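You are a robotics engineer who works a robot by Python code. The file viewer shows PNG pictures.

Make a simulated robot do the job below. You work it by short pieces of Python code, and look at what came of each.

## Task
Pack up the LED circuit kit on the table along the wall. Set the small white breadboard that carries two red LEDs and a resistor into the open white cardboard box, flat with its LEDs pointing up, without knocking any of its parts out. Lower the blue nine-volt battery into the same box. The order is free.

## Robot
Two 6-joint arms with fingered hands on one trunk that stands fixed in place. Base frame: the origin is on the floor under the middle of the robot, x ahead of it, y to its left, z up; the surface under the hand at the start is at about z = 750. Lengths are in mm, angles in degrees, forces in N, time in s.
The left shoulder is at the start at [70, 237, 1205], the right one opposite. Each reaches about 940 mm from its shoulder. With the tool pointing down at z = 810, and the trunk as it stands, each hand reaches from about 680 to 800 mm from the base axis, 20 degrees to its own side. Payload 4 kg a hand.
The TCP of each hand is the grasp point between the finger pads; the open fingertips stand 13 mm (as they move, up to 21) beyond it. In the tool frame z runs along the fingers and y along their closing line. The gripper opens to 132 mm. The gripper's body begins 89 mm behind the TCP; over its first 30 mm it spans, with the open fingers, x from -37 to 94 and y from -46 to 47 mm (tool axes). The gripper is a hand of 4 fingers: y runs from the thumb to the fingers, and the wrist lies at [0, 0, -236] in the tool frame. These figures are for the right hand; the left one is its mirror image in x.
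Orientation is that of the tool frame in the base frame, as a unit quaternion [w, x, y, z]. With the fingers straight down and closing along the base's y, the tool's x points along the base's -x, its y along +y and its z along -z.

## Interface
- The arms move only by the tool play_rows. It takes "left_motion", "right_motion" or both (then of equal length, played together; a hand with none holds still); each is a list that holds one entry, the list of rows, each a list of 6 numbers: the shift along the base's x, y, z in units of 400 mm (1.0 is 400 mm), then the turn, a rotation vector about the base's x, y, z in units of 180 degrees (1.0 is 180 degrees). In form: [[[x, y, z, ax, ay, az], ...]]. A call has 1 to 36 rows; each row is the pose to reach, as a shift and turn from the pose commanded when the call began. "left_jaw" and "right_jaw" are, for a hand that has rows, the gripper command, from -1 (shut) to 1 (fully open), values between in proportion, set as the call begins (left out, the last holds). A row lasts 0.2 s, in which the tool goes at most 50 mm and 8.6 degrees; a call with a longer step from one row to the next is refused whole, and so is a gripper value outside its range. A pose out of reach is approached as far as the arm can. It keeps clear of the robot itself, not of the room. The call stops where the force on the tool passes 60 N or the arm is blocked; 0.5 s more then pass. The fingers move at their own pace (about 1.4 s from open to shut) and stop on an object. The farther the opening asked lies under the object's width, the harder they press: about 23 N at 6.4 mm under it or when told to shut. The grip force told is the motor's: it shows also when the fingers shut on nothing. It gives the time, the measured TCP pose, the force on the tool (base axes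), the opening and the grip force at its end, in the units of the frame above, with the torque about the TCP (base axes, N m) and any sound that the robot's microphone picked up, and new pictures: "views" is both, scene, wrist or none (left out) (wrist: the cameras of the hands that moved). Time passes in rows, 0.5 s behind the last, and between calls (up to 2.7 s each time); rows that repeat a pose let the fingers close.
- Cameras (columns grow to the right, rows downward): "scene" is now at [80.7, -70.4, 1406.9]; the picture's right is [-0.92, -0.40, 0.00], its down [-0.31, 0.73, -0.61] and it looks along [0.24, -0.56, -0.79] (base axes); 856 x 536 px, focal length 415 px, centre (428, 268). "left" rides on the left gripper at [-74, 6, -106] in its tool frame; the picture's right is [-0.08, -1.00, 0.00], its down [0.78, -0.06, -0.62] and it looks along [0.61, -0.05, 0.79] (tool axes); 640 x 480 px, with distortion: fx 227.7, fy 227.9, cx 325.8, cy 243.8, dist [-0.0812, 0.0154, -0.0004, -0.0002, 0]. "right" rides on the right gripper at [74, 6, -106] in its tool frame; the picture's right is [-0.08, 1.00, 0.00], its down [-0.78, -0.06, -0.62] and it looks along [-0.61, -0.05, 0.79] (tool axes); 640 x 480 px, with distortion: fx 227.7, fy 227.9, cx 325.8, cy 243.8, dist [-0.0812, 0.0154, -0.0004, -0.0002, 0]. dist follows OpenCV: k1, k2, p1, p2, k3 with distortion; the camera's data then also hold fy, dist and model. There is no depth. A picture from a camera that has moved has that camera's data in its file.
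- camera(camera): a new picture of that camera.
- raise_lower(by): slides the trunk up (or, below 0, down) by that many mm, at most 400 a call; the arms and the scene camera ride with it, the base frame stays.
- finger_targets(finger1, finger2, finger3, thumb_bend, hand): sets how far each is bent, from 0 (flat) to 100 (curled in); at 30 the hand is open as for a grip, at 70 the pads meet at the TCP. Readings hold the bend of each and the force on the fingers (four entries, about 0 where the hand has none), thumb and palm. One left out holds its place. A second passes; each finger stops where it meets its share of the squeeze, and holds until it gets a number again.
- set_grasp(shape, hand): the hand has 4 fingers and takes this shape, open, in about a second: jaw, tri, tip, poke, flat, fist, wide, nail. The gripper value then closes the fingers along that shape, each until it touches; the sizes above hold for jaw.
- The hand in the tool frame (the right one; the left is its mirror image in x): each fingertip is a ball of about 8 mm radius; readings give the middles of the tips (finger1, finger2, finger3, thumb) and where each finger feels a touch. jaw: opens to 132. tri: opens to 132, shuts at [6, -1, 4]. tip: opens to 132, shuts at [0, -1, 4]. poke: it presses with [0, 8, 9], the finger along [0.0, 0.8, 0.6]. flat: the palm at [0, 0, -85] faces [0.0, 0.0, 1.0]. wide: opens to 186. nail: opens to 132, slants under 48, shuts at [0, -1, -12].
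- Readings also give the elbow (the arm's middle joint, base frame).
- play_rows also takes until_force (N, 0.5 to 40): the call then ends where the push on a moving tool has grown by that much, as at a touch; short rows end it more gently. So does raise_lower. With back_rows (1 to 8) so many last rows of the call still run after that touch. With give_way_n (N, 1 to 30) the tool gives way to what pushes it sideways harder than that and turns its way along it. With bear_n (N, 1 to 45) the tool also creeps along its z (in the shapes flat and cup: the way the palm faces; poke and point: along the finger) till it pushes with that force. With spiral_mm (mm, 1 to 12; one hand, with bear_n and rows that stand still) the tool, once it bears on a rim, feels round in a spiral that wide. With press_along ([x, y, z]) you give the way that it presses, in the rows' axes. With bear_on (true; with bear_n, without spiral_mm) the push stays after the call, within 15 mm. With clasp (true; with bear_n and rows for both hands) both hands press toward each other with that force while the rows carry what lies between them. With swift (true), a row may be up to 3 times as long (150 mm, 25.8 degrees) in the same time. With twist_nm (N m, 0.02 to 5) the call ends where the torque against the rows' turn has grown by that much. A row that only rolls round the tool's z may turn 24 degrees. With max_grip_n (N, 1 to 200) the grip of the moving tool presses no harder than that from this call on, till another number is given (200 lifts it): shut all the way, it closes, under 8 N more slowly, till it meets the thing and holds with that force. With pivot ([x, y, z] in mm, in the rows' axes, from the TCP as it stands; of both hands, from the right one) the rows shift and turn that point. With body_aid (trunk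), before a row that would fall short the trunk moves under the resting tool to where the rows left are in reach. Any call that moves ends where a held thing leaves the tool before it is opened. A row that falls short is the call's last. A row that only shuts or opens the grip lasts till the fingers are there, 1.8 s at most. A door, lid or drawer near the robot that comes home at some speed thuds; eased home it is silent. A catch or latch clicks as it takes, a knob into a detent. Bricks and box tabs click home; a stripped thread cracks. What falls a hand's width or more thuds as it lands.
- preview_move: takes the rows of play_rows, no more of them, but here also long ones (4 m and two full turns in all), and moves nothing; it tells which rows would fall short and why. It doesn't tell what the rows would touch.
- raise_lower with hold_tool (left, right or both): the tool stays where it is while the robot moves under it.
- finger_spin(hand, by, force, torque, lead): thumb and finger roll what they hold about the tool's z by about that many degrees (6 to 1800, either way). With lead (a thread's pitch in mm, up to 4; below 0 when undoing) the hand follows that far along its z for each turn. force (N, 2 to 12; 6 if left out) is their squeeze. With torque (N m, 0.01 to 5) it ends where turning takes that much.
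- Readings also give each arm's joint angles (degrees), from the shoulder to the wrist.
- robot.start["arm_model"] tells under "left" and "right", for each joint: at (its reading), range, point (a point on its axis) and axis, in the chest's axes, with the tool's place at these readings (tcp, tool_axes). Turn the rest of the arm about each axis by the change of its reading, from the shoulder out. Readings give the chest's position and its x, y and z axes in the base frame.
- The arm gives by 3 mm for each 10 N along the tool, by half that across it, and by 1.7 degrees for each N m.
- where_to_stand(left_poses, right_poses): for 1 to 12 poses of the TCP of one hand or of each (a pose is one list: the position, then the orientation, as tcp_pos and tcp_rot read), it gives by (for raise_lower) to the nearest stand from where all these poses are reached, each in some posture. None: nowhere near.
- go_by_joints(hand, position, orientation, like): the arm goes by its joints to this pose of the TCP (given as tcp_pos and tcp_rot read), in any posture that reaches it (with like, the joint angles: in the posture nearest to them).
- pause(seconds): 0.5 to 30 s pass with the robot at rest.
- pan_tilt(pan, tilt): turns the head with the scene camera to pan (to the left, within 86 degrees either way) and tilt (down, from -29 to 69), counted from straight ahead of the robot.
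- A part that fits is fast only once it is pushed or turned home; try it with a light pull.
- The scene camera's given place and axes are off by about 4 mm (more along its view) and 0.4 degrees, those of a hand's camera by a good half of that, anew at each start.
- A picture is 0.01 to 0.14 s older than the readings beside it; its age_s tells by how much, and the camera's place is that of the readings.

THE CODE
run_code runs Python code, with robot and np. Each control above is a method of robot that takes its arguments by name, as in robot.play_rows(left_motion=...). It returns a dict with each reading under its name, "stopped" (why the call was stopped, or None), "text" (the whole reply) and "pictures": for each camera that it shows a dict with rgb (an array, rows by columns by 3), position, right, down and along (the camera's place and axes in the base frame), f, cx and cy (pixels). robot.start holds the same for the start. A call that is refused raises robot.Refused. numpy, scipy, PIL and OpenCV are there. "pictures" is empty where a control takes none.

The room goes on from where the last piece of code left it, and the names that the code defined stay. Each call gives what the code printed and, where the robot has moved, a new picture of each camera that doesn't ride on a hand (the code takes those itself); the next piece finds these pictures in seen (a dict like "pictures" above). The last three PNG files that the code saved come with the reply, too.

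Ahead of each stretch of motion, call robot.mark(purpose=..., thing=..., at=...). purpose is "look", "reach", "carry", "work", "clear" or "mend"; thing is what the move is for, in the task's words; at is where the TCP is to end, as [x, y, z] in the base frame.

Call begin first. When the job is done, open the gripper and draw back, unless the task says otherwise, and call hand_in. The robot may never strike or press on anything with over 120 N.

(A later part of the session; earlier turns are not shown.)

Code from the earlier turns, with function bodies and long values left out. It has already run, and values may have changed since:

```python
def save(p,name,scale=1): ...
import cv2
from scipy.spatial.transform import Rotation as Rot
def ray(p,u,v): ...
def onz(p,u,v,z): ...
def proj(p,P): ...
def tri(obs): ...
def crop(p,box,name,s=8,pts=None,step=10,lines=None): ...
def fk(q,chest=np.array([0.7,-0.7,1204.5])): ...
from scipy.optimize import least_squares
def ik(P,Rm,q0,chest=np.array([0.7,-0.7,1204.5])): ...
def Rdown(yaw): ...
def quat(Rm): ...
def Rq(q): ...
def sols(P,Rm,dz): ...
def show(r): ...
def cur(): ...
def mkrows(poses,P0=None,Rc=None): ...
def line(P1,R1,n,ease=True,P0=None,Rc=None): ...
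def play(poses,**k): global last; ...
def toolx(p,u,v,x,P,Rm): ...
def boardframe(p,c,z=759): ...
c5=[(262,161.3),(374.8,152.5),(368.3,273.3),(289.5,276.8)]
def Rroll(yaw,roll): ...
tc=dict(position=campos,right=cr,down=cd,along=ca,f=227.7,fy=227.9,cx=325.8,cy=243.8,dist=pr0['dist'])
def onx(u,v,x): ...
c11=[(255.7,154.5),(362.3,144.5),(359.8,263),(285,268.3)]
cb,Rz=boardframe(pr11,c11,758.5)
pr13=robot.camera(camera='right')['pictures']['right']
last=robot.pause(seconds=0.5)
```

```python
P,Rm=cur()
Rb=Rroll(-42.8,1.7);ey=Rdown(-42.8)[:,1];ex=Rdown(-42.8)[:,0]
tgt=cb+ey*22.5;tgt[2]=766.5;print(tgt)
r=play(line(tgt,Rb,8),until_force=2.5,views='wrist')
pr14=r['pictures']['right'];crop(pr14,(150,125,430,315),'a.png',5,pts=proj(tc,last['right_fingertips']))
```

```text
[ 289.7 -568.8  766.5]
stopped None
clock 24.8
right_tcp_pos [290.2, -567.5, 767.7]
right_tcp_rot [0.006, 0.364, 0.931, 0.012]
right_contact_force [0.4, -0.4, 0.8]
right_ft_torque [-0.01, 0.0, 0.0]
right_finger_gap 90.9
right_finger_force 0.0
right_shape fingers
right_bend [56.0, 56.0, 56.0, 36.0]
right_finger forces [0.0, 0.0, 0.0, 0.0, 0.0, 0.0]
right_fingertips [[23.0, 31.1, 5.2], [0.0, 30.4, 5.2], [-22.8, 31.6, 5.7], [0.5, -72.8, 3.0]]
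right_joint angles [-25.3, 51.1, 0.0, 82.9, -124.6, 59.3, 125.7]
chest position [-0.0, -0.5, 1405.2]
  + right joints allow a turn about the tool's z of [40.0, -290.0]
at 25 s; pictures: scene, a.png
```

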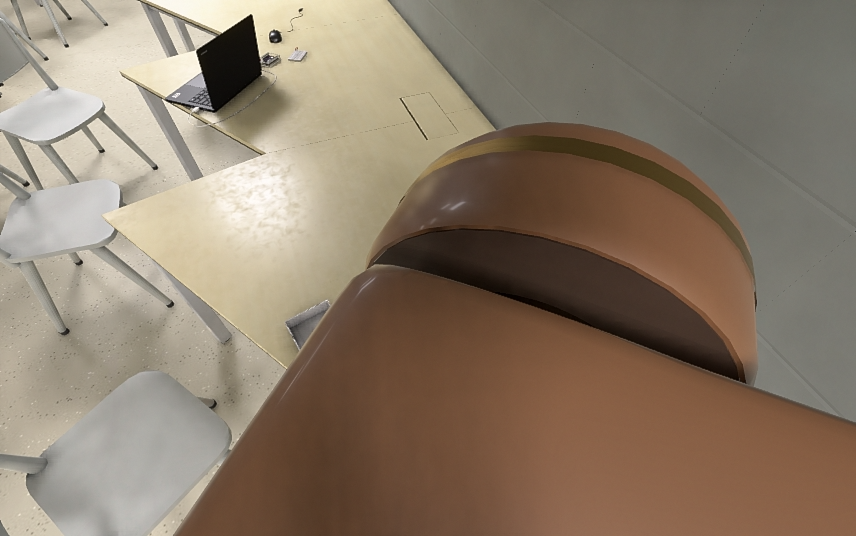

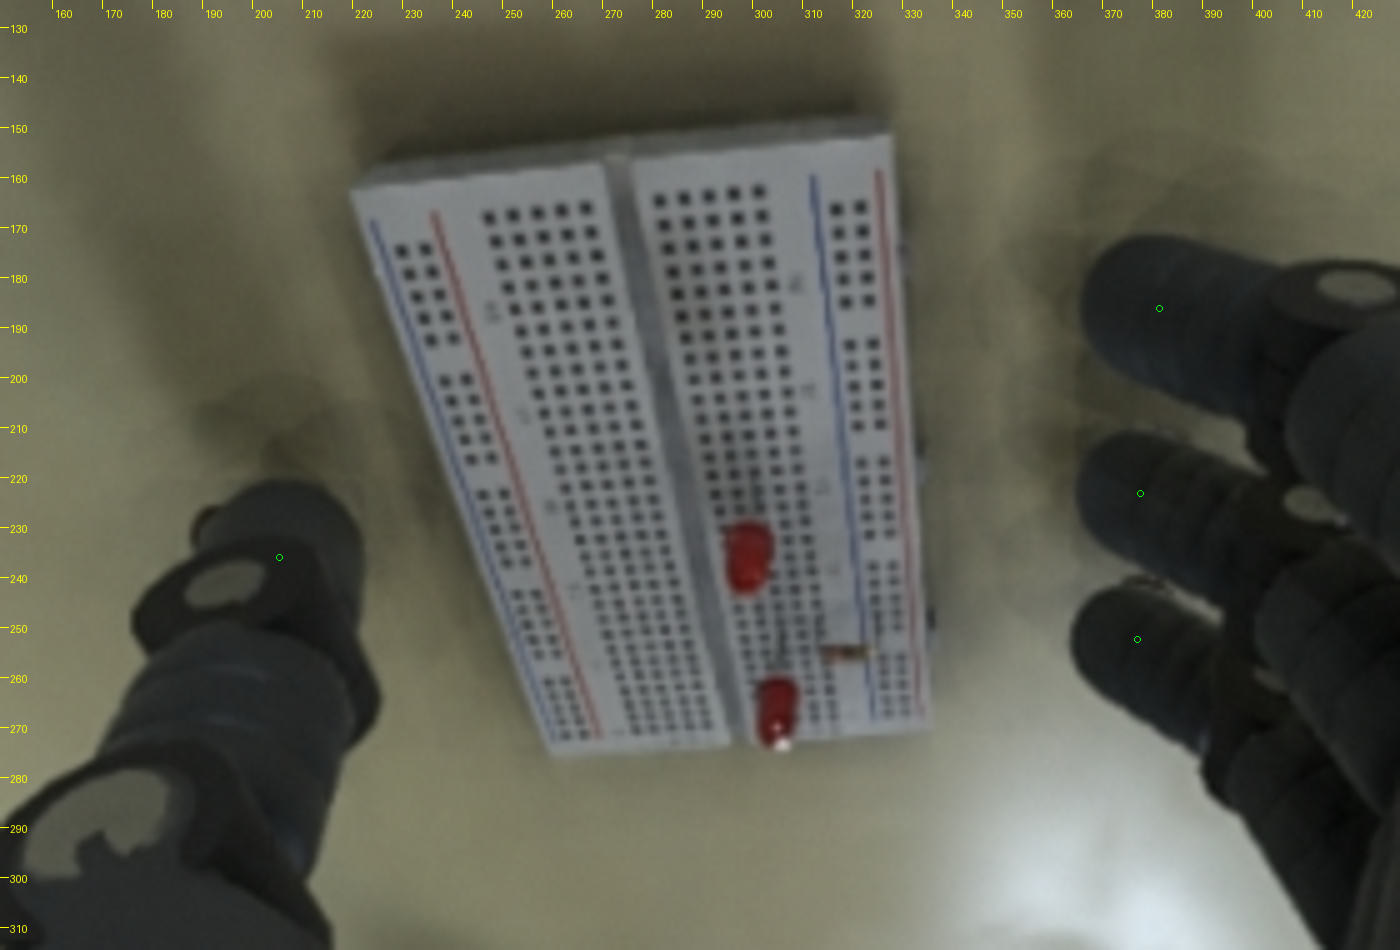

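```python
for nm,dip,ty in [('36',(194.5,241.3),-72.8),('47',(219.4,239.6),-51.5),('48',(225.8,239.3),-46),('30',(187.3,242.3),-75.7)]:
    t=onx(*dip,10);dt=np.array([ty,3.3])-t[1:];print(nm,t,round(np.degrees(np.arctan2(dt[0],dt[1])),1))
P,Rm=cur()
c14=[(219.5,162.7),(328,151.7),(335.7,270),(259.5,275.5)]
cb,Rz=boardframe(pr14,c14,758.5)
print(np.array([Rm.T@(onz(pr14,*q,758.5)-P) for q in c14]))
for nm,q in [('nail',(189,229))]: print([onx(*q,x) for x in (4,6)])
```

```text
36 [ 10.  -66.9 -15.2] -17.6
47 [ 10.  -53.3 -15.2] 5.4
48 [ 10.  -49.8 -15.3] 11.5
30 [ 10.  -70.8 -15.7] -14.6
centre [ 273.3 -585.5  758.5] yaw -42.8 [55.1, 81.5, 55.0, 81.6]
[[ 41.  -52.3   7.7]
 [ 41.    2.8   9.2]
 [-40.5   2.4   9.4]
 [-40.6 -52.6   7.9]]
[array([  4. , -84. ,   6.8]), array([  6. , -81.4,   3.6])]
at 25 s; pictures: none, as the robot has not moved
```

```python
last=robot.play_rows(right_motion=[[[0,0,z/400,0,0,0] for z in (-2,-3,-4)]],until_force=2);show(last)
last=robot.finger_targets(finger1=73,finger2=73,finger3=73,thumb_bend=47,hand='right');show(last)
pr15=robot.camera(camera='right')['pictures']['right'];crop(pr15,(150,125,430,315),'a.png',5,pts=proj(tc,last['right_fingertips']))
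```

```text
stopped stopped in row 3 (right hand): the force on the tool changed by as much as was asked; the commanded pose now lies on the row's line, as far along as the tool got
clock 26.2
right_tcp_pos [290.2, -569.4, 763.7]
right_tcp_rot [0.007, 0.364, 0.931, 0.013]
right_contact_force [0.2, -0.8, 1.0]
right_ft_torque [0.02, 0.01, 0.02]
right_finger_gap 93.5
right_finger_force 1.0
right_shape fingers
right_bend [56.0, 56.0, 56.0, 36.0]
right_finger forces [0.5, 0.0, 0.6, 0.0, 0.0, 0.0]
right_fingertips [[23.0, 31.1, 5.2], [0.0, 30.4, 5.2], [-22.4, 31.5, 5.3], [0.0, -76.3, 1.8]]
right_joint angles [-24.7, 50.4, 0.0, 82.0, -125.0, 59.3, 124.9]
chest position [-0.2, -0.4, 1405.2]
  + right_touch [[24.8, 31.2, 15.1], None, [-21.5, 31.2, 15.1], None]
  + right joints allow a turn about the tool's z of [40.0, -290.0]
  + stopped in row 3 (right hand) the force on the tool changed by as much as was asked; the commanded pose now lies on the row's line, as far along as the tool got
stopped None
clock 27.5
right_tcp_pos [289.8, -571.0, 763.7]
right_tcp_rot [0.006, 0.364, 0.931, 0.01]
right_contact_force [-0.6, -0.4, 3.5]
right_ft_torque [-0.11, 0.11, 0.01]
right_finger_gap 76.1
right_finger_force 2.1
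right_shape fingers
right_bend [57.0, 60.0, 57.0, 48.0]
right_finger forces [0.5, 0.0, 0.6, 0.1, 2.7, 0.0]
right_fingertips [[23.3, 28.2, 5.9], [0.0, 24.4, 6.0], [-23.5, 29.2, 6.6], [0.0, -60.8, 5.5]]
right_joint angles [-24.7, 50.5, 0.0, 82.2, -125.2, 59.6, 125.2]
chest position [-0.3, -0.1, 1405.2]
  + left_mean force [-0.05, 0.11, -0.01]
  + right_mean force [-0.54, 0.0, 2.99]
  + right_touch [[24.3, 28.0, 15.9], None, [-20.9, 29.0, 15.6], [0.5, -62.3, 14.3]]
at 27 s; pictures: scene, a.png
```

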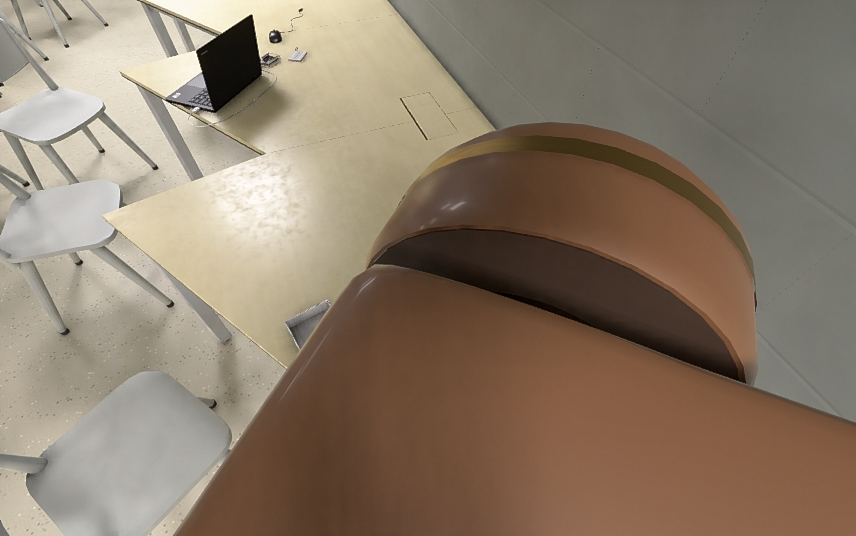

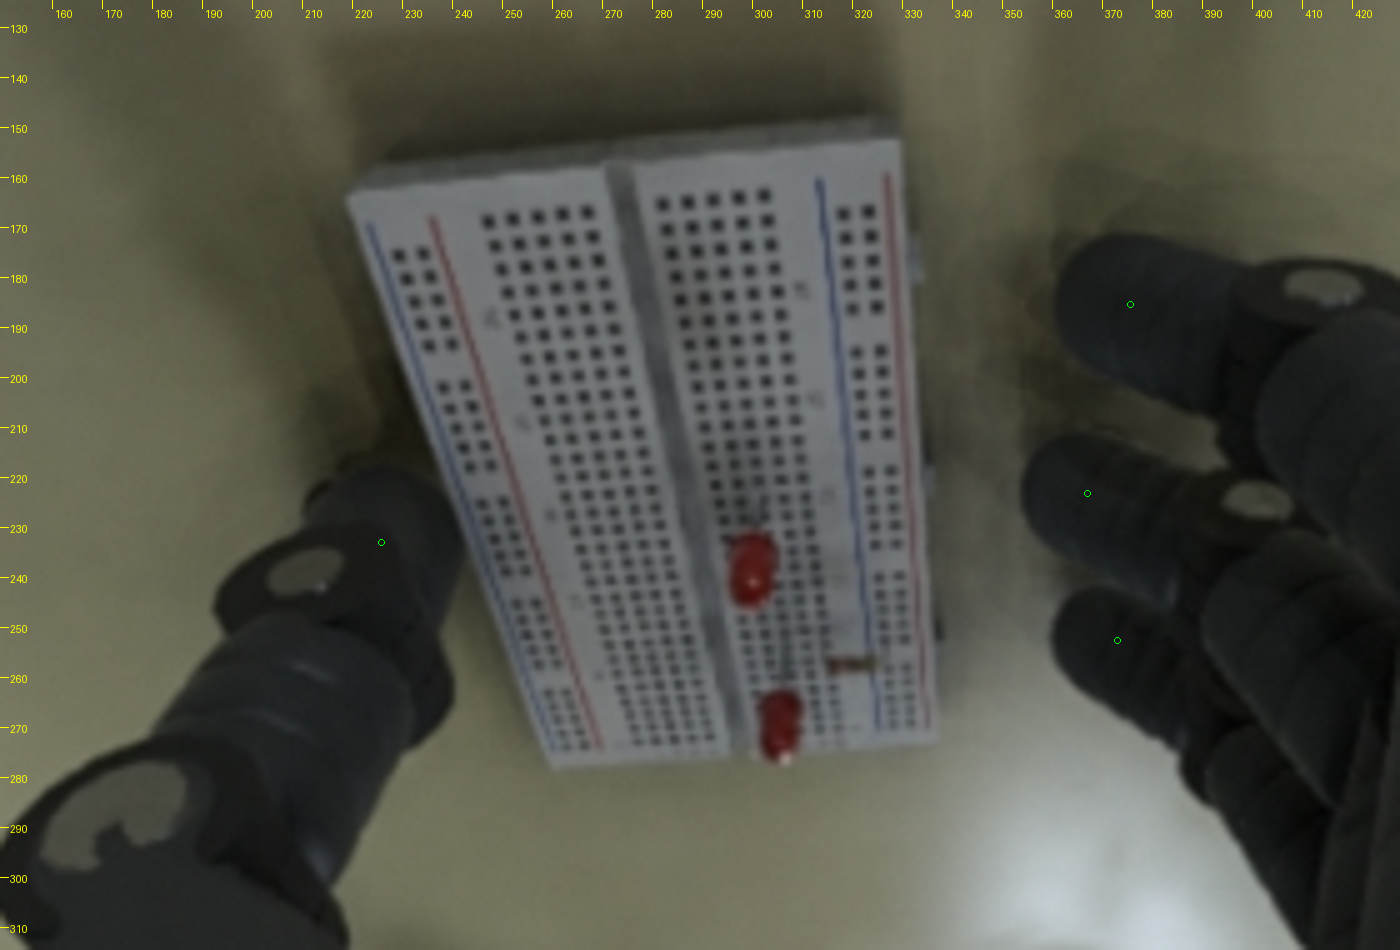

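```python
last=robot.pause(seconds=1.0);show(last)
```

```text
stopped None
clock 28.5
right_tcp_pos [289.7, -571.2, 763.8]
right_tcp_rot [0.005, 0.365, 0.931, 0.008]
right_contact_force [-0.5, -0.7, 3.4]
right_ft_torque [-0.16, 0.16, 0.01]
right_finger_gap 75.2
right_finger_force 2.2
right_shape fingers
right_bend [58.0, 60.0, 57.0, 48.0]
right_finger forces [0.0, 0.0, 0.2, 0.2, 3.8, 0.0]
right_fingertips [[23.3, 28.2, 5.9], [0.0, 24.4, 6.0], [-23.3, 28.3, 5.8], [0.2, -59.6, 5.0]]
right_joint angles [-24.6, 50.4, 0.0, 82.2, -125.5, 59.8, 125.3]
chest position [-0.2, -0.0, 1405.2]
  + left_mean force [0.42, -0.07, -0.15]
  + right_mean force [-0.38, 0.03, 4.37]
  + right_touch [None, None, None, [1.2, -62.8, 13.7]]
at 28 s; pictures: scene
```

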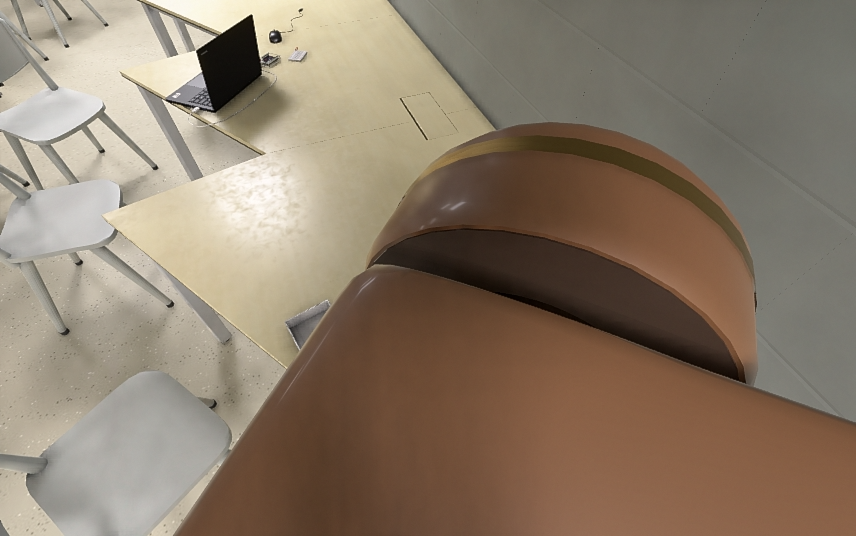

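```python
last=robot.finger_targets(finger1=73,finger2=73,finger3=73,hand='right');show(last)
pr16=robot.camera(camera='right')['pictures']['right'];crop(pr16,(150,125,430,315),'a.png',5,pts=proj(tc,last['right_fingertips']))
```

```text
stopped None
clock 29.7
right_tcp_pos [289.7, -571.2, 763.8]
right_tcp_rot [0.005, 0.365, 0.931, 0.008]
right_contact_force [0.3, 0.1, 4.0]
right_ft_torque [-0.2, 0.2, 0.0]
right_finger_gap 65.0
right_finger_force 1.7
right_shape fingers
right_bend [65.0, 66.0, 64.0, 48.0]
right_finger forces [0.0, 0.0, 0.1, 0.0, 3.9, 0.1]
right_fingertips [[23.3, 16.3, 4.9], [0.1, 14.7, 4.5], [-22.7, 18.3, 5.0], [0.2, -59.6, 5.0]]
right_joint angles [-24.6, 50.4, 0.0, 82.2, -125.6, 59.8, 125.4]
chest position [-0.2, -0.0, 1405.2]
  + left_mean force [0.02, -0.14, -0.04]
  + right_mean force [-0.46, 0.06, 3.77]
  + right_touch [None, None, None, [0.6, -63.8, 14.1]]
at 30 s; pictures: scene, a.png
```

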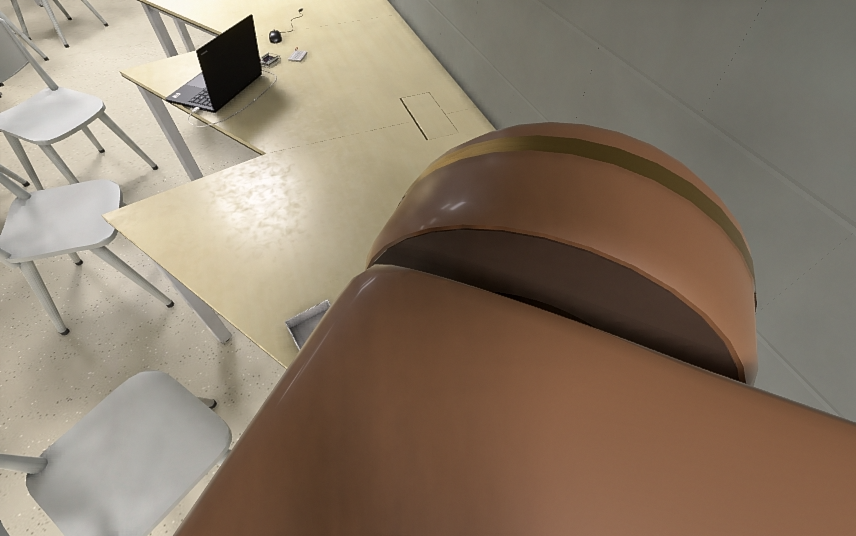

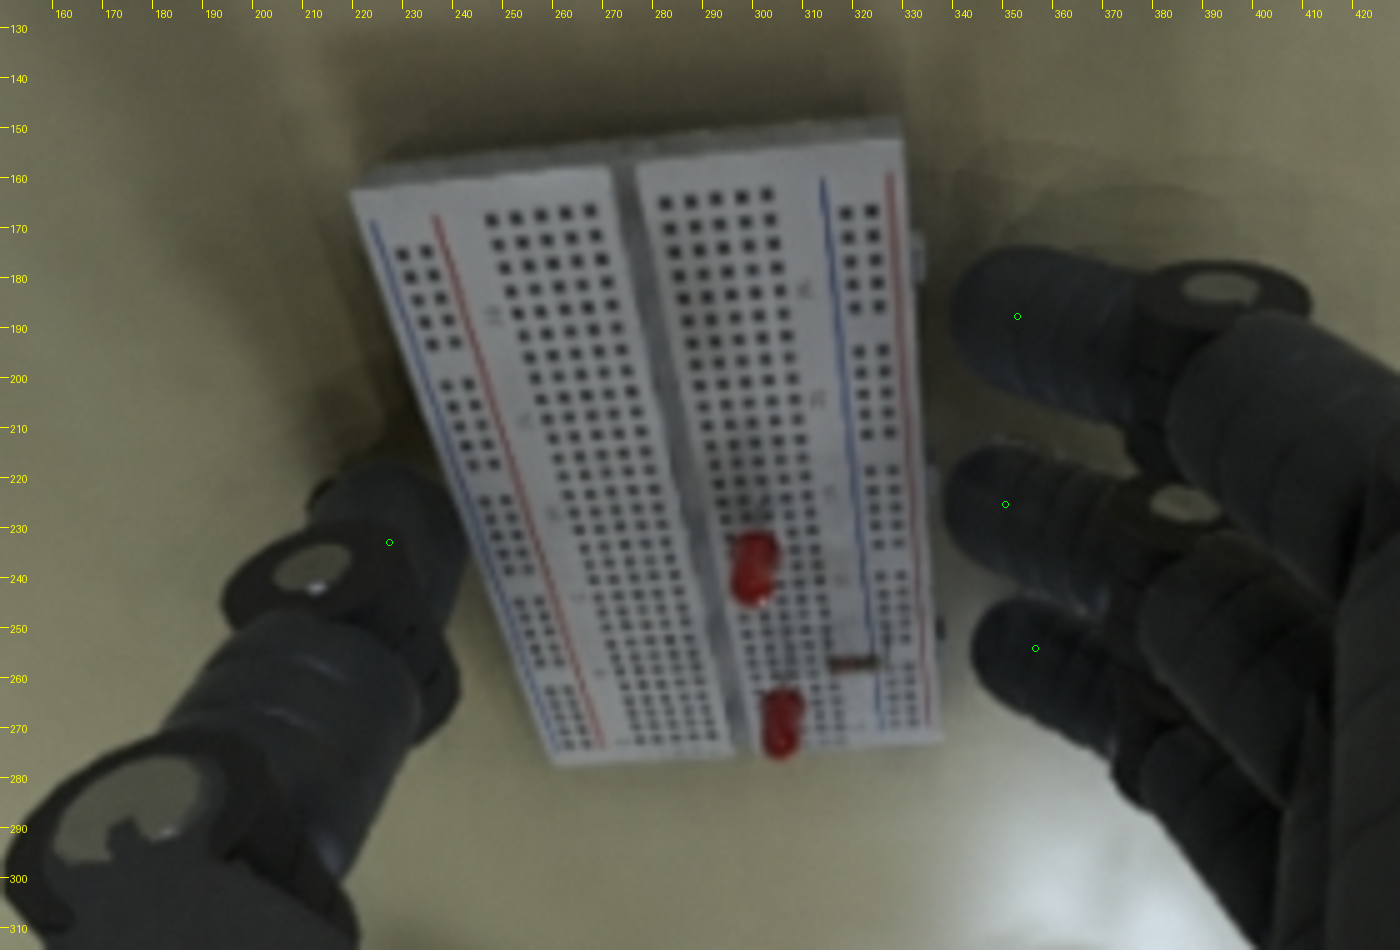

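```python
t=onx(211.8,237.8,10);dt=np.array([-59.6,5])-t[1:];print('thumb slant',np.degrees(np.arctan2(dt[0],dt[1])))
f=onx(393.8,182,32);df=np.array([16.3,4.9])-f[1:];print('finger slant',np.degrees(np.arctan2(-df[0],df[1])))
P,Rm=cur();print('roll',np.degrees(np.arcsin(Rm[2,1])))
piv=Rm@np.array([0,-62,14.]);ax=Rm[:,0]
rows=[[0,0,0,*(ax*a/180).tolist()] for a in (0.3,0.7,1.1,1.5)]
last=robot.play_rows(right_motion=[rows],pivot=piv.tolist(),views='wrist');show(last)
P,Rm=cur();print('roll',np.degrees(np.arcsin(Rm[2,1])))
pr17=last['pictures']['right'];crop(pr17,(150,125,430,315),'a.png',5,pts=proj(tc,last['right_fingertips']))
```

```text
thumb slant -4.30940092821664
finger slant 46.28354925833339
roll 1.062588747690236
stopped None
clock 30.9
right_tcp_pos [291.4, -568.9, 764.3]
right_tcp_rot [0.001, 0.366, 0.931, 0.0]
right_contact_force [0.8, 0.8, 3.4]
right_ft_torque [-0.1, 0.09, 0.02]
right_finger_gap 59.1
right_finger_force 3.9
right_shape fingers
right_bend [70.0, 69.0, 70.0, 48.0]
right_finger forces [1.2, 0.5, 1.6, 0.1, 4.7, 0.0]
right_fingertips [[22.6, 8.9, 4.0], [0.0, 10.0, 4.2], [-22.9, 9.6, 4.3], [0.4, -60.4, 6.5]]
right_joint angles [-23.9, 49.7, 0.0, 82.3, -127.4, 61.2, 126.3]
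chest position [-0.0, -0.0, 1405.3]
  + right_touch [[22.9, 2.7, 4.8], [-0.7, 2.9, 4.3], [-22.8, 3.3, 4.4], [0.1, -56.1, 9.1]]
  + right joints allow a turn about the tool's z of [40.0, -290.0]
roll 0.041910422660189836
at 31 s; pictures: scene, a.png
```

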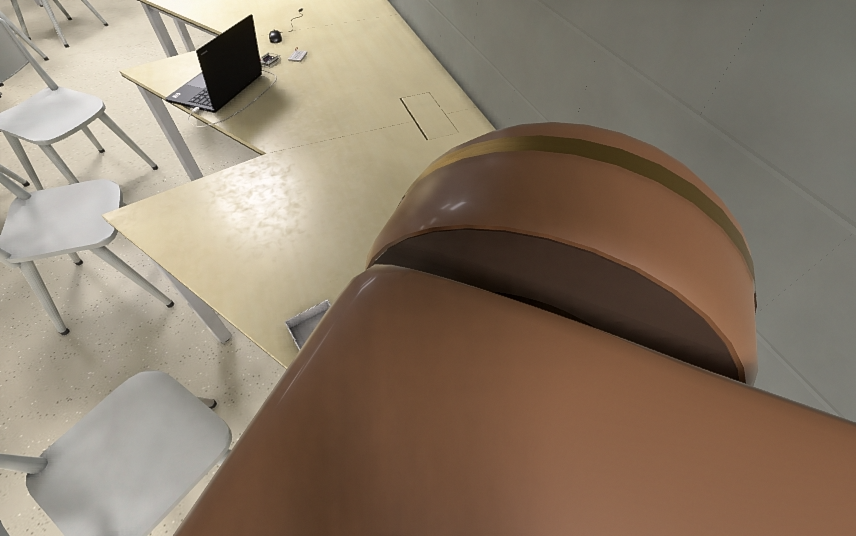

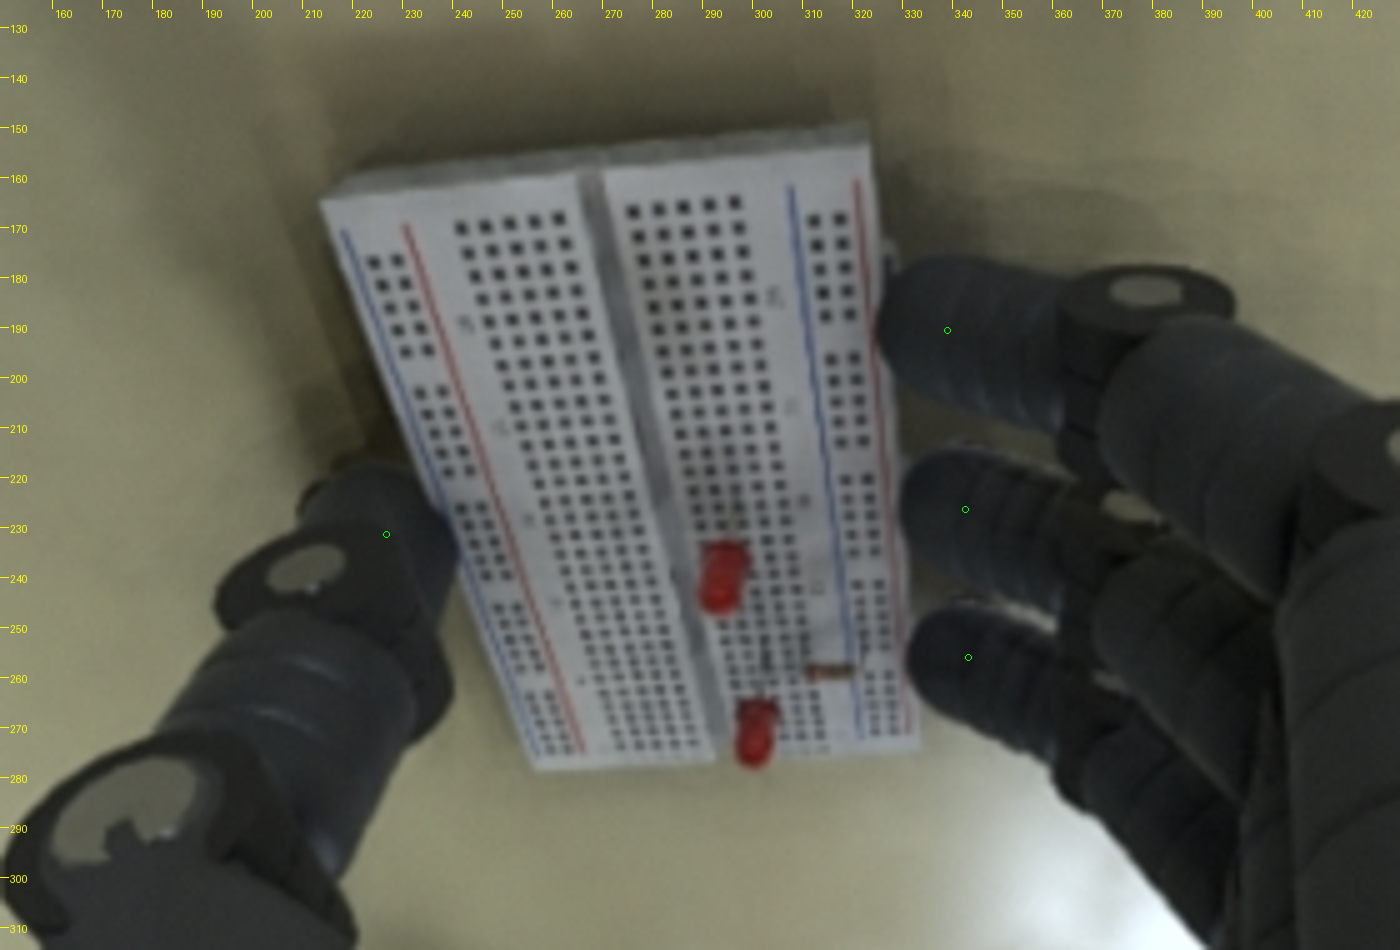

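```python
last=robot.play_rows(right_motion=[[[0,0,0,0,0,0]]*4],bear_n=8);show(last)
P,Rm=cur();print('roll',np.degrees(np.arcsin(Rm[2,1])))
```

```text
stopped None
clock 31.9
right_tcp_pos [290.1, -568.2, 763.7]
right_tcp_rot [0.0, 0.366, 0.931, -0.003]
right_contact_force [1.4, 0.8, 7.7]
right_ft_torque [-0.18, 0.16, 0.04]
right_finger_gap 59.4
right_finger_force 5.5
right_shape fingers
right_bend [70.0, 69.0, 70.0, 48.0]
right_finger forces [1.0, 1.5, 2.0, 0.1, 6.9, 0.0]
right_fingertips [[22.6, 8.9, 4.0], [0.0, 10.0, 4.2], [-23.1, 10.2, 3.9], [0.4, -60.4, 6.5]]
right_joint angles [-23.7, 49.4, 0.0, 82.2, -127.8, 61.3, 126.2]
chest position [-0.4, 1.5, 1406.3]
  + left_mean force [-0.17, -0.17, 0.13]
  + right_mean force [0.8, 0.64, 5.78]
  + right_touch [[23.1, 2.3, 4.2], [0.0, 6.5, 11.0], [-22.9, 2.4, 3.9], [0.5, -58.5, 9.8]]
  + right joints allow a turn about the tool's z of [40.0, -290.0]
roll -0.31982369443017217
at 32 s; pictures: scene
```

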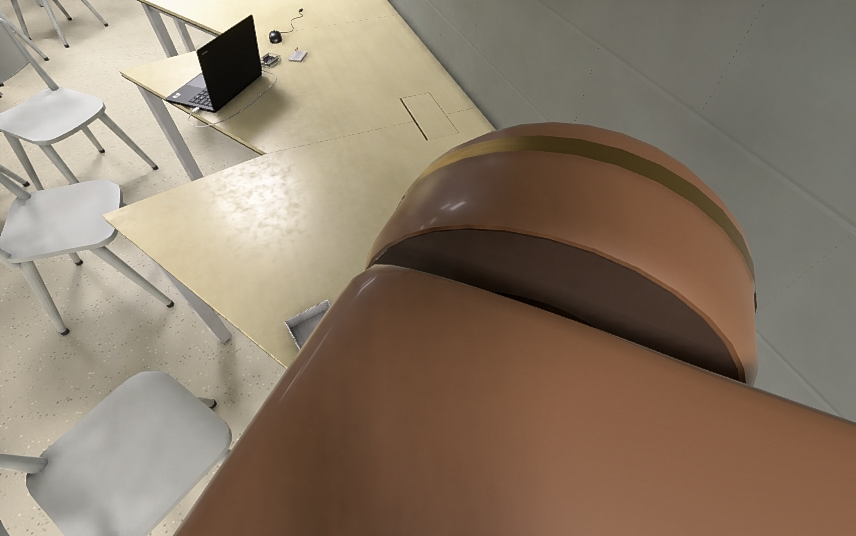

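```python
robot.mark(purpose='carry',thing='breadboard',at=[465,-378,768])
last=robot.play_rows(right_motion=[[[0,0,z/400,0,0,0] for z in (1.5,3,5,7.5,10)]],views='wrist');show(last)
pr18=last['pictures']['right'];crop(pr18,(150,125,430,315),'a.png',5,pts=proj(tc,last['right_fingertips']))
```

```text
stopped None
clock 33.2
right_tcp_pos [291.3, -568.9, 770.0]
right_tcp_rot [0.001, 0.367, 0.93, 0.002]
right_contact_force [0.5, -0.4, -0.5]
right_ft_torque [0.01, 0.0, 0.01]
right_finger_gap 56.7
right_finger_force 1.9
right_shape fingers
right_bend [71.0, 70.0, 72.0, 48.0]
right_finger forces [0.0, 0.0, 1.8, 0.0, 1.8, 0.1]
right_fingertips [[22.9, 7.2, 4.0], [0.0, 10.0, 4.2], [-23.8, 5.9, 1.7], [-0.1, -60.1, 5.8]]
right_joint angles [-24.9, 51.0, 0.0, 83.4, -126.1, 60.9, 127.1]
chest position [1.1, 1.0, 1406.0]
  + right_touch [None, None, [-17.2, 2.4, 10.8], [-0.3, -51.9, 6.3]]
  + right joints allow a turn about the tool's z of [40.0, -300.0]
at 33 s; pictures: scene, a.png
```

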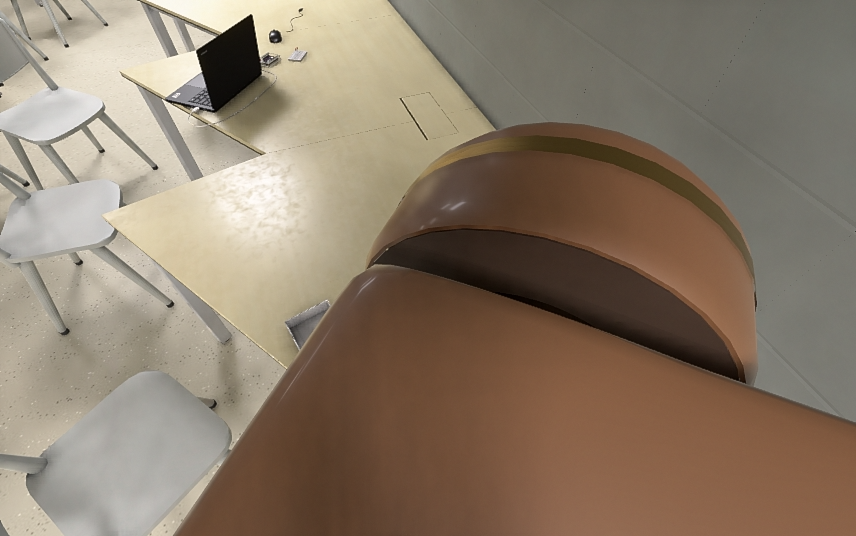

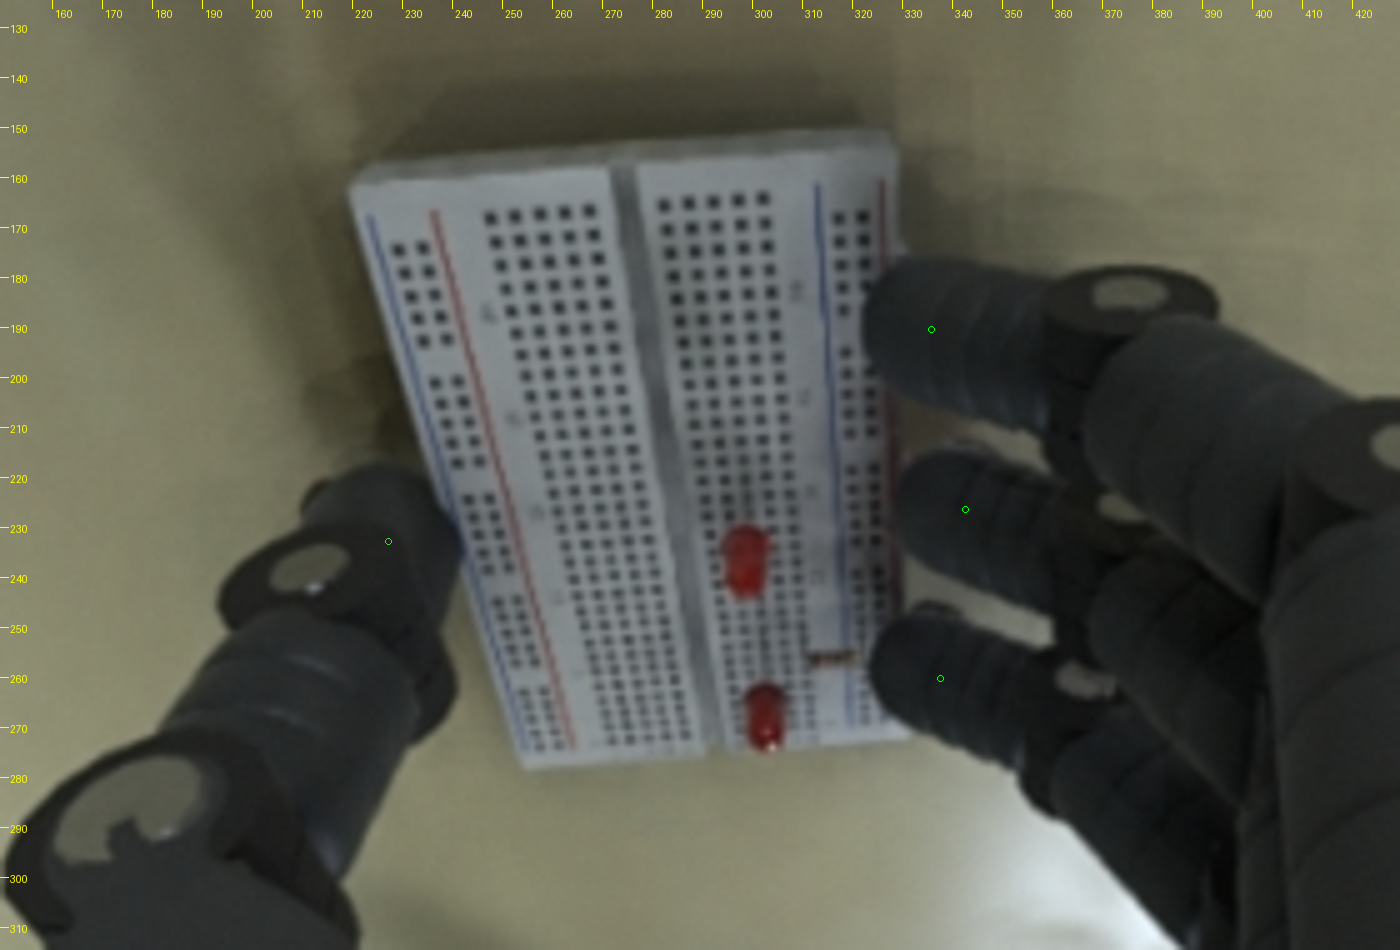

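```python
def pnp(c,W=55.,L=82.):
    obj=np.array([[L/2,-W/2,0],[L/2,W/2,0],[-L/2,W/2,0],[-L/2,-W/2,0]])
    def f(x): return (proj(tc,obj@Rot.from_rotvec(x[3:]).as_matrix().T+x[:3])-np.array(c)).ravel()
    r=least_squares(f,[0,-10,8,0,0,0]);return r.x[:3],np.degrees(r.x[3:]),round(float(np.abs(r.fun).max()),2)
c10=[(259,160),(373,150),(366.7,272.5),(288.3,277.3)]
c17=[(213.3,164.5),(323.5,153.5),(333.7,274.3),(256.3,278.7)]
c18=[(219,162),(329,154),(332,272),(254.3,278.5)]
for nm,c in [('5',c5),('10',c10),('11',c11),('14',c14),('17',c17),('18',c18)]: print(nm,pnp(c))
last=robot.pause(seconds=1.0);show(last)
```

```text
5 (array([-0.4, -0.8,  5.7]), array([-0.2,  0.3,  0.3]), 0.44)
10 (array([ 0.7, -1.7,  5. ]), array([1. , 0.2, 0.2]), 0.3)
11 (array([ 1.1, -5.4, 14.3]), array([1.5, 0.2, 0.1]), 0.27)
14 (array([  0.4, -23.2,   8.8]), array([2. , 0.5, 0.3]), 0.16)
17 (array([  0.8, -25. ,   5.1]), array([ 0.4,  0.1, -0.1]), 0.1)
18 (array([  0.1, -24.3,   7.7]), array([ 5.3, -0.7,  2.7]), 0.24)
stopped None
clock 34.2
right_tcp_pos [291.2, -568.9, 770.1]
right_tcp_rot [0.001, 0.367, 0.93, 0.003]
right_contact_force [0.2, -0.4, -0.9]
right_ft_torque [0.0, 0.01, 0.04]
right_finger_gap 56.5
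right_finger_force 1.7
right_shape fingers
right_bend [71.0, 70.0, 72.0, 48.0]
right_finger forces [0.0, 0.1, 2.2, 0.1, 2.3, 0.0]
right_fingertips [[23.9, 7.4, 3.5], [0.0, 10.0, 4.2], [-23.7, 3.4, 1.5], [-0.1, -60.1, 5.8]]
right_joint angles [-24.9, 51.0, 0.0, 83.4, -126.1, 60.9, 127.0]
chest position [1.1, 1.0, 1406.0]
  + left_mean force [-0.28, 0.07, -0.01]
  + right_mean force [-0.33, 0.13, -0.37]
  + right_touch [None, None, [-18.2, 1.9, 10.3], [0.2, -52.7, 6.1]]
at 34 s; pictures: scene
```

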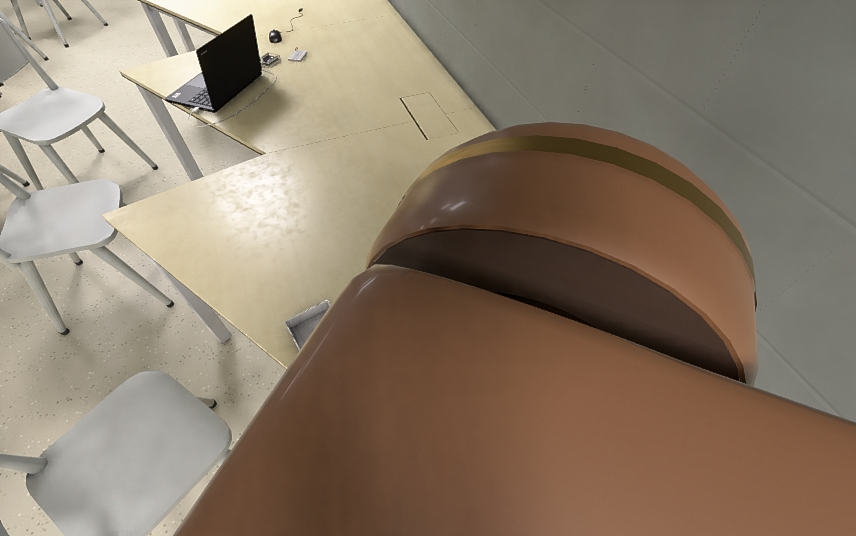

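```python
pr19=robot.camera(camera='right')['pictures']['right'];crop(pr19,(150,125,430,315),'a.png',5,pts=proj(tc,last['right_fingertips']))
def flow(pa,pb,pts):
    a=cv2.cvtColor(pa['rgb'],cv2.COLOR_RGB2GRAY);b=cv2.cvtColor(pb['rgb'],cv2.COLOR_RGB2GRAY)
    p=np.array(pts,np.float32).reshape(-1,1,2)
    q,st,er=cv2.calcOpticalFlowPyrLK(a,b,p,None,winSize=(21,21),maxLevel=1)
    return np.round((q-p).reshape(-1,2),2).tolist()
print(flow(pr18,pr19,[(228,170),(318,165),(260,270),(303,268),(298,237),(275,165)]))
```

```text
[[-0.3199999928474426, -0.23999999463558197], [-0.5899999737739563, -0.05999999865889549], [-0.5199999809265137, -0.019999999552965164], [-0.5400000214576721, 0.25], [-0.47999998927116394, 0.029999999329447746], [-0.36000001430511475, -0.05000000074505806]]
at 34 s; pictures: a.png
```

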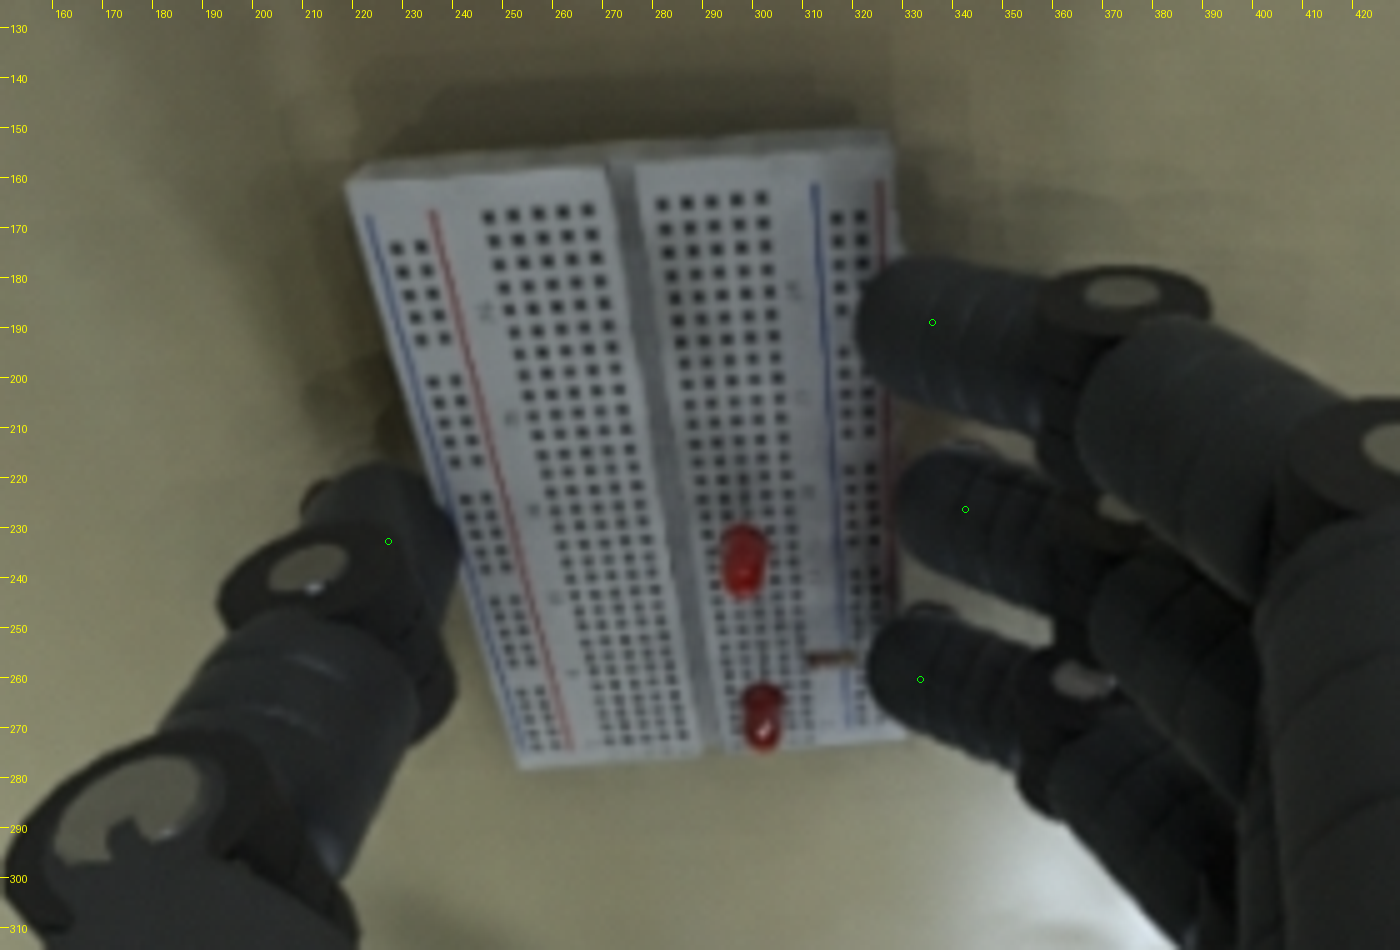

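```python
robot.mark(purpose='mend',thing='breadboard',at=[291,-569,763.5])
last=robot.finger_targets(finger1=66.5,finger2=66.5,finger3=66.5,hand='right');show(last)
pr20=robot.camera(camera='right')['pictures']['right'];crop(pr20,(150,125,430,315),'a.png',5,pts=proj(tc,last['right_fingertips']))
```

```text
stopped None
clock 35.2
right_tcp_pos [291.2, -568.9, 770.1]
right_tcp_rot [0.001, 0.367, 0.93, 0.002]
right_contact_force [-0.2, -0.6, 0.9]
right_ft_torque [0.01, 0.0, 0.01]
right_finger_gap 62.7
right_finger_force 0.1
right_shape fingers
right_bend [66.0, 66.0, 67.0, 48.0]
right_finger forces [0.0, 0.0, 0.1, 0.0, 0.0, 0.0]
right_fingertips [[22.8, 13.7, 5.4], [-0.1, 14.3, 4.9], [-22.9, 12.4, 4.3], [-0.5, -61.4, 5.8]]
right_joint angles [-24.9, 51.0, 0.0, 83.4, -126.1, 60.9, 127.1]
chest position [1.1, 1.0, 1406.0]
  + left_mean force [0.02, 0.04, 0.14]
  + right_mean force [-0.23, -0.34, -0.02]
at 35 s; pictures: scene, a.png
```

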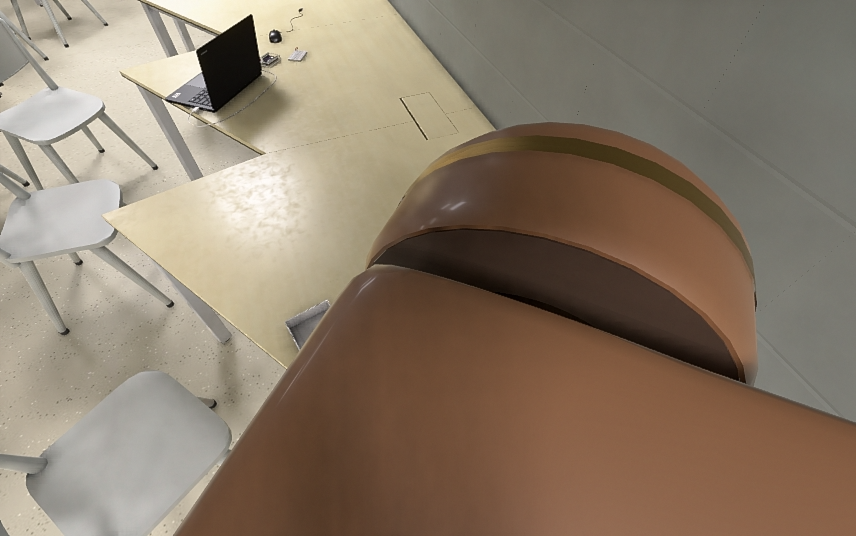

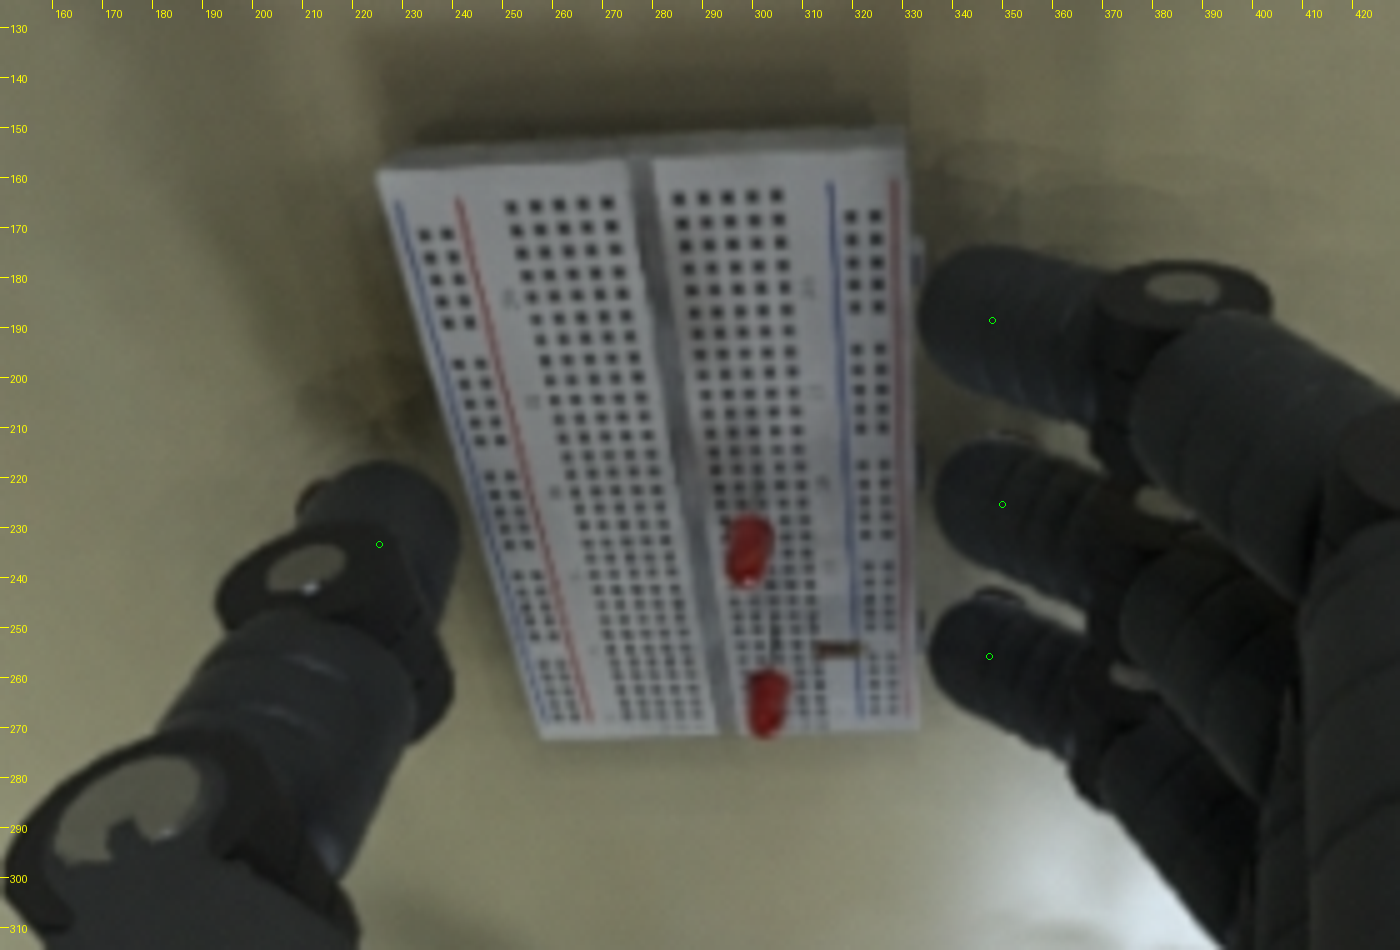

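```python
c20=[(224.3,159),(330.7,154),(333.5,270.5),(257.7,272.5)]
t,rv,e=pnp(c20);print(t,rv,e)
P,Rm=cur()
piv=Rm@np.array([0,-24,10.]);az=Rm[:,2]*rv[2]/180
rows=[[0,0,z/400,*(az*f).tolist()] for z,f in ((-1.5,.5),(-3,1),(-4.5,1),(-5.5,1),(-6.3,1),(-7.2,1))]
last=robot.play_rows(right_motion=[rows],pivot=piv.tolist(),until_force=1.5,max_grip_n=12,views='wrist');show(last)
P,Rm=cur();print('roll',np.degrees(np.arcsin(Rm[2,1])))
pr21=last['pictures']['right'];crop(pr21,(150,125,430,315),'a.png',5,pts=proj(tc,last['right_fingertips']))
```

```text
[ -0.1 -23.4  11.1] [ 0.3 -0.1  2.5] 0.26
stopped stopped in row 6 (right hand): the force on the tool changed by as much as was asked; the commanded pose now lies on the row's line, as far along as the tool got
clock 37.0
right_tcp_pos [290.8, -570.2, 765.4]
right_tcp_rot [0.0, 0.384, 0.923, 0.001]
right_contact_force [0.8, -0.5, 1.0]
right_ft_torque [-0.02, 0.02, 0.02]
right_finger_gap 62.9
right_finger_force 0.2
right_shape fingers
right_bend [66.0, 66.0, 66.0, 48.0]
right_finger forces [0.0, 0.0, 0.2, 0.1, 0.8, 0.0]
right_fingertips [[22.8, 13.7, 5.4], [-0.1, 15.1, 5.0], [-23.4, 15.2, 4.8], [-0.3, -59.7, 5.0]]
right_joint angles [-23.9, 49.9, 0.0, 82.2, -126.9, 61.1, 128.4]
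chest position [1.0, 0.9, 1406.0]
  + right_touch [None, None, None, [0.3, -59.8, 15.6]]
  + right joints allow a turn about the tool's z of [40.0, -300.0]
  + stopped in row 6 (right hand) the force on the tool changed by as much as was asked; the commanded pose now lies on the row's line, as far along as the tool got
roll 0.10583305061938081
at 37 s; pictures: scene, a.png
```

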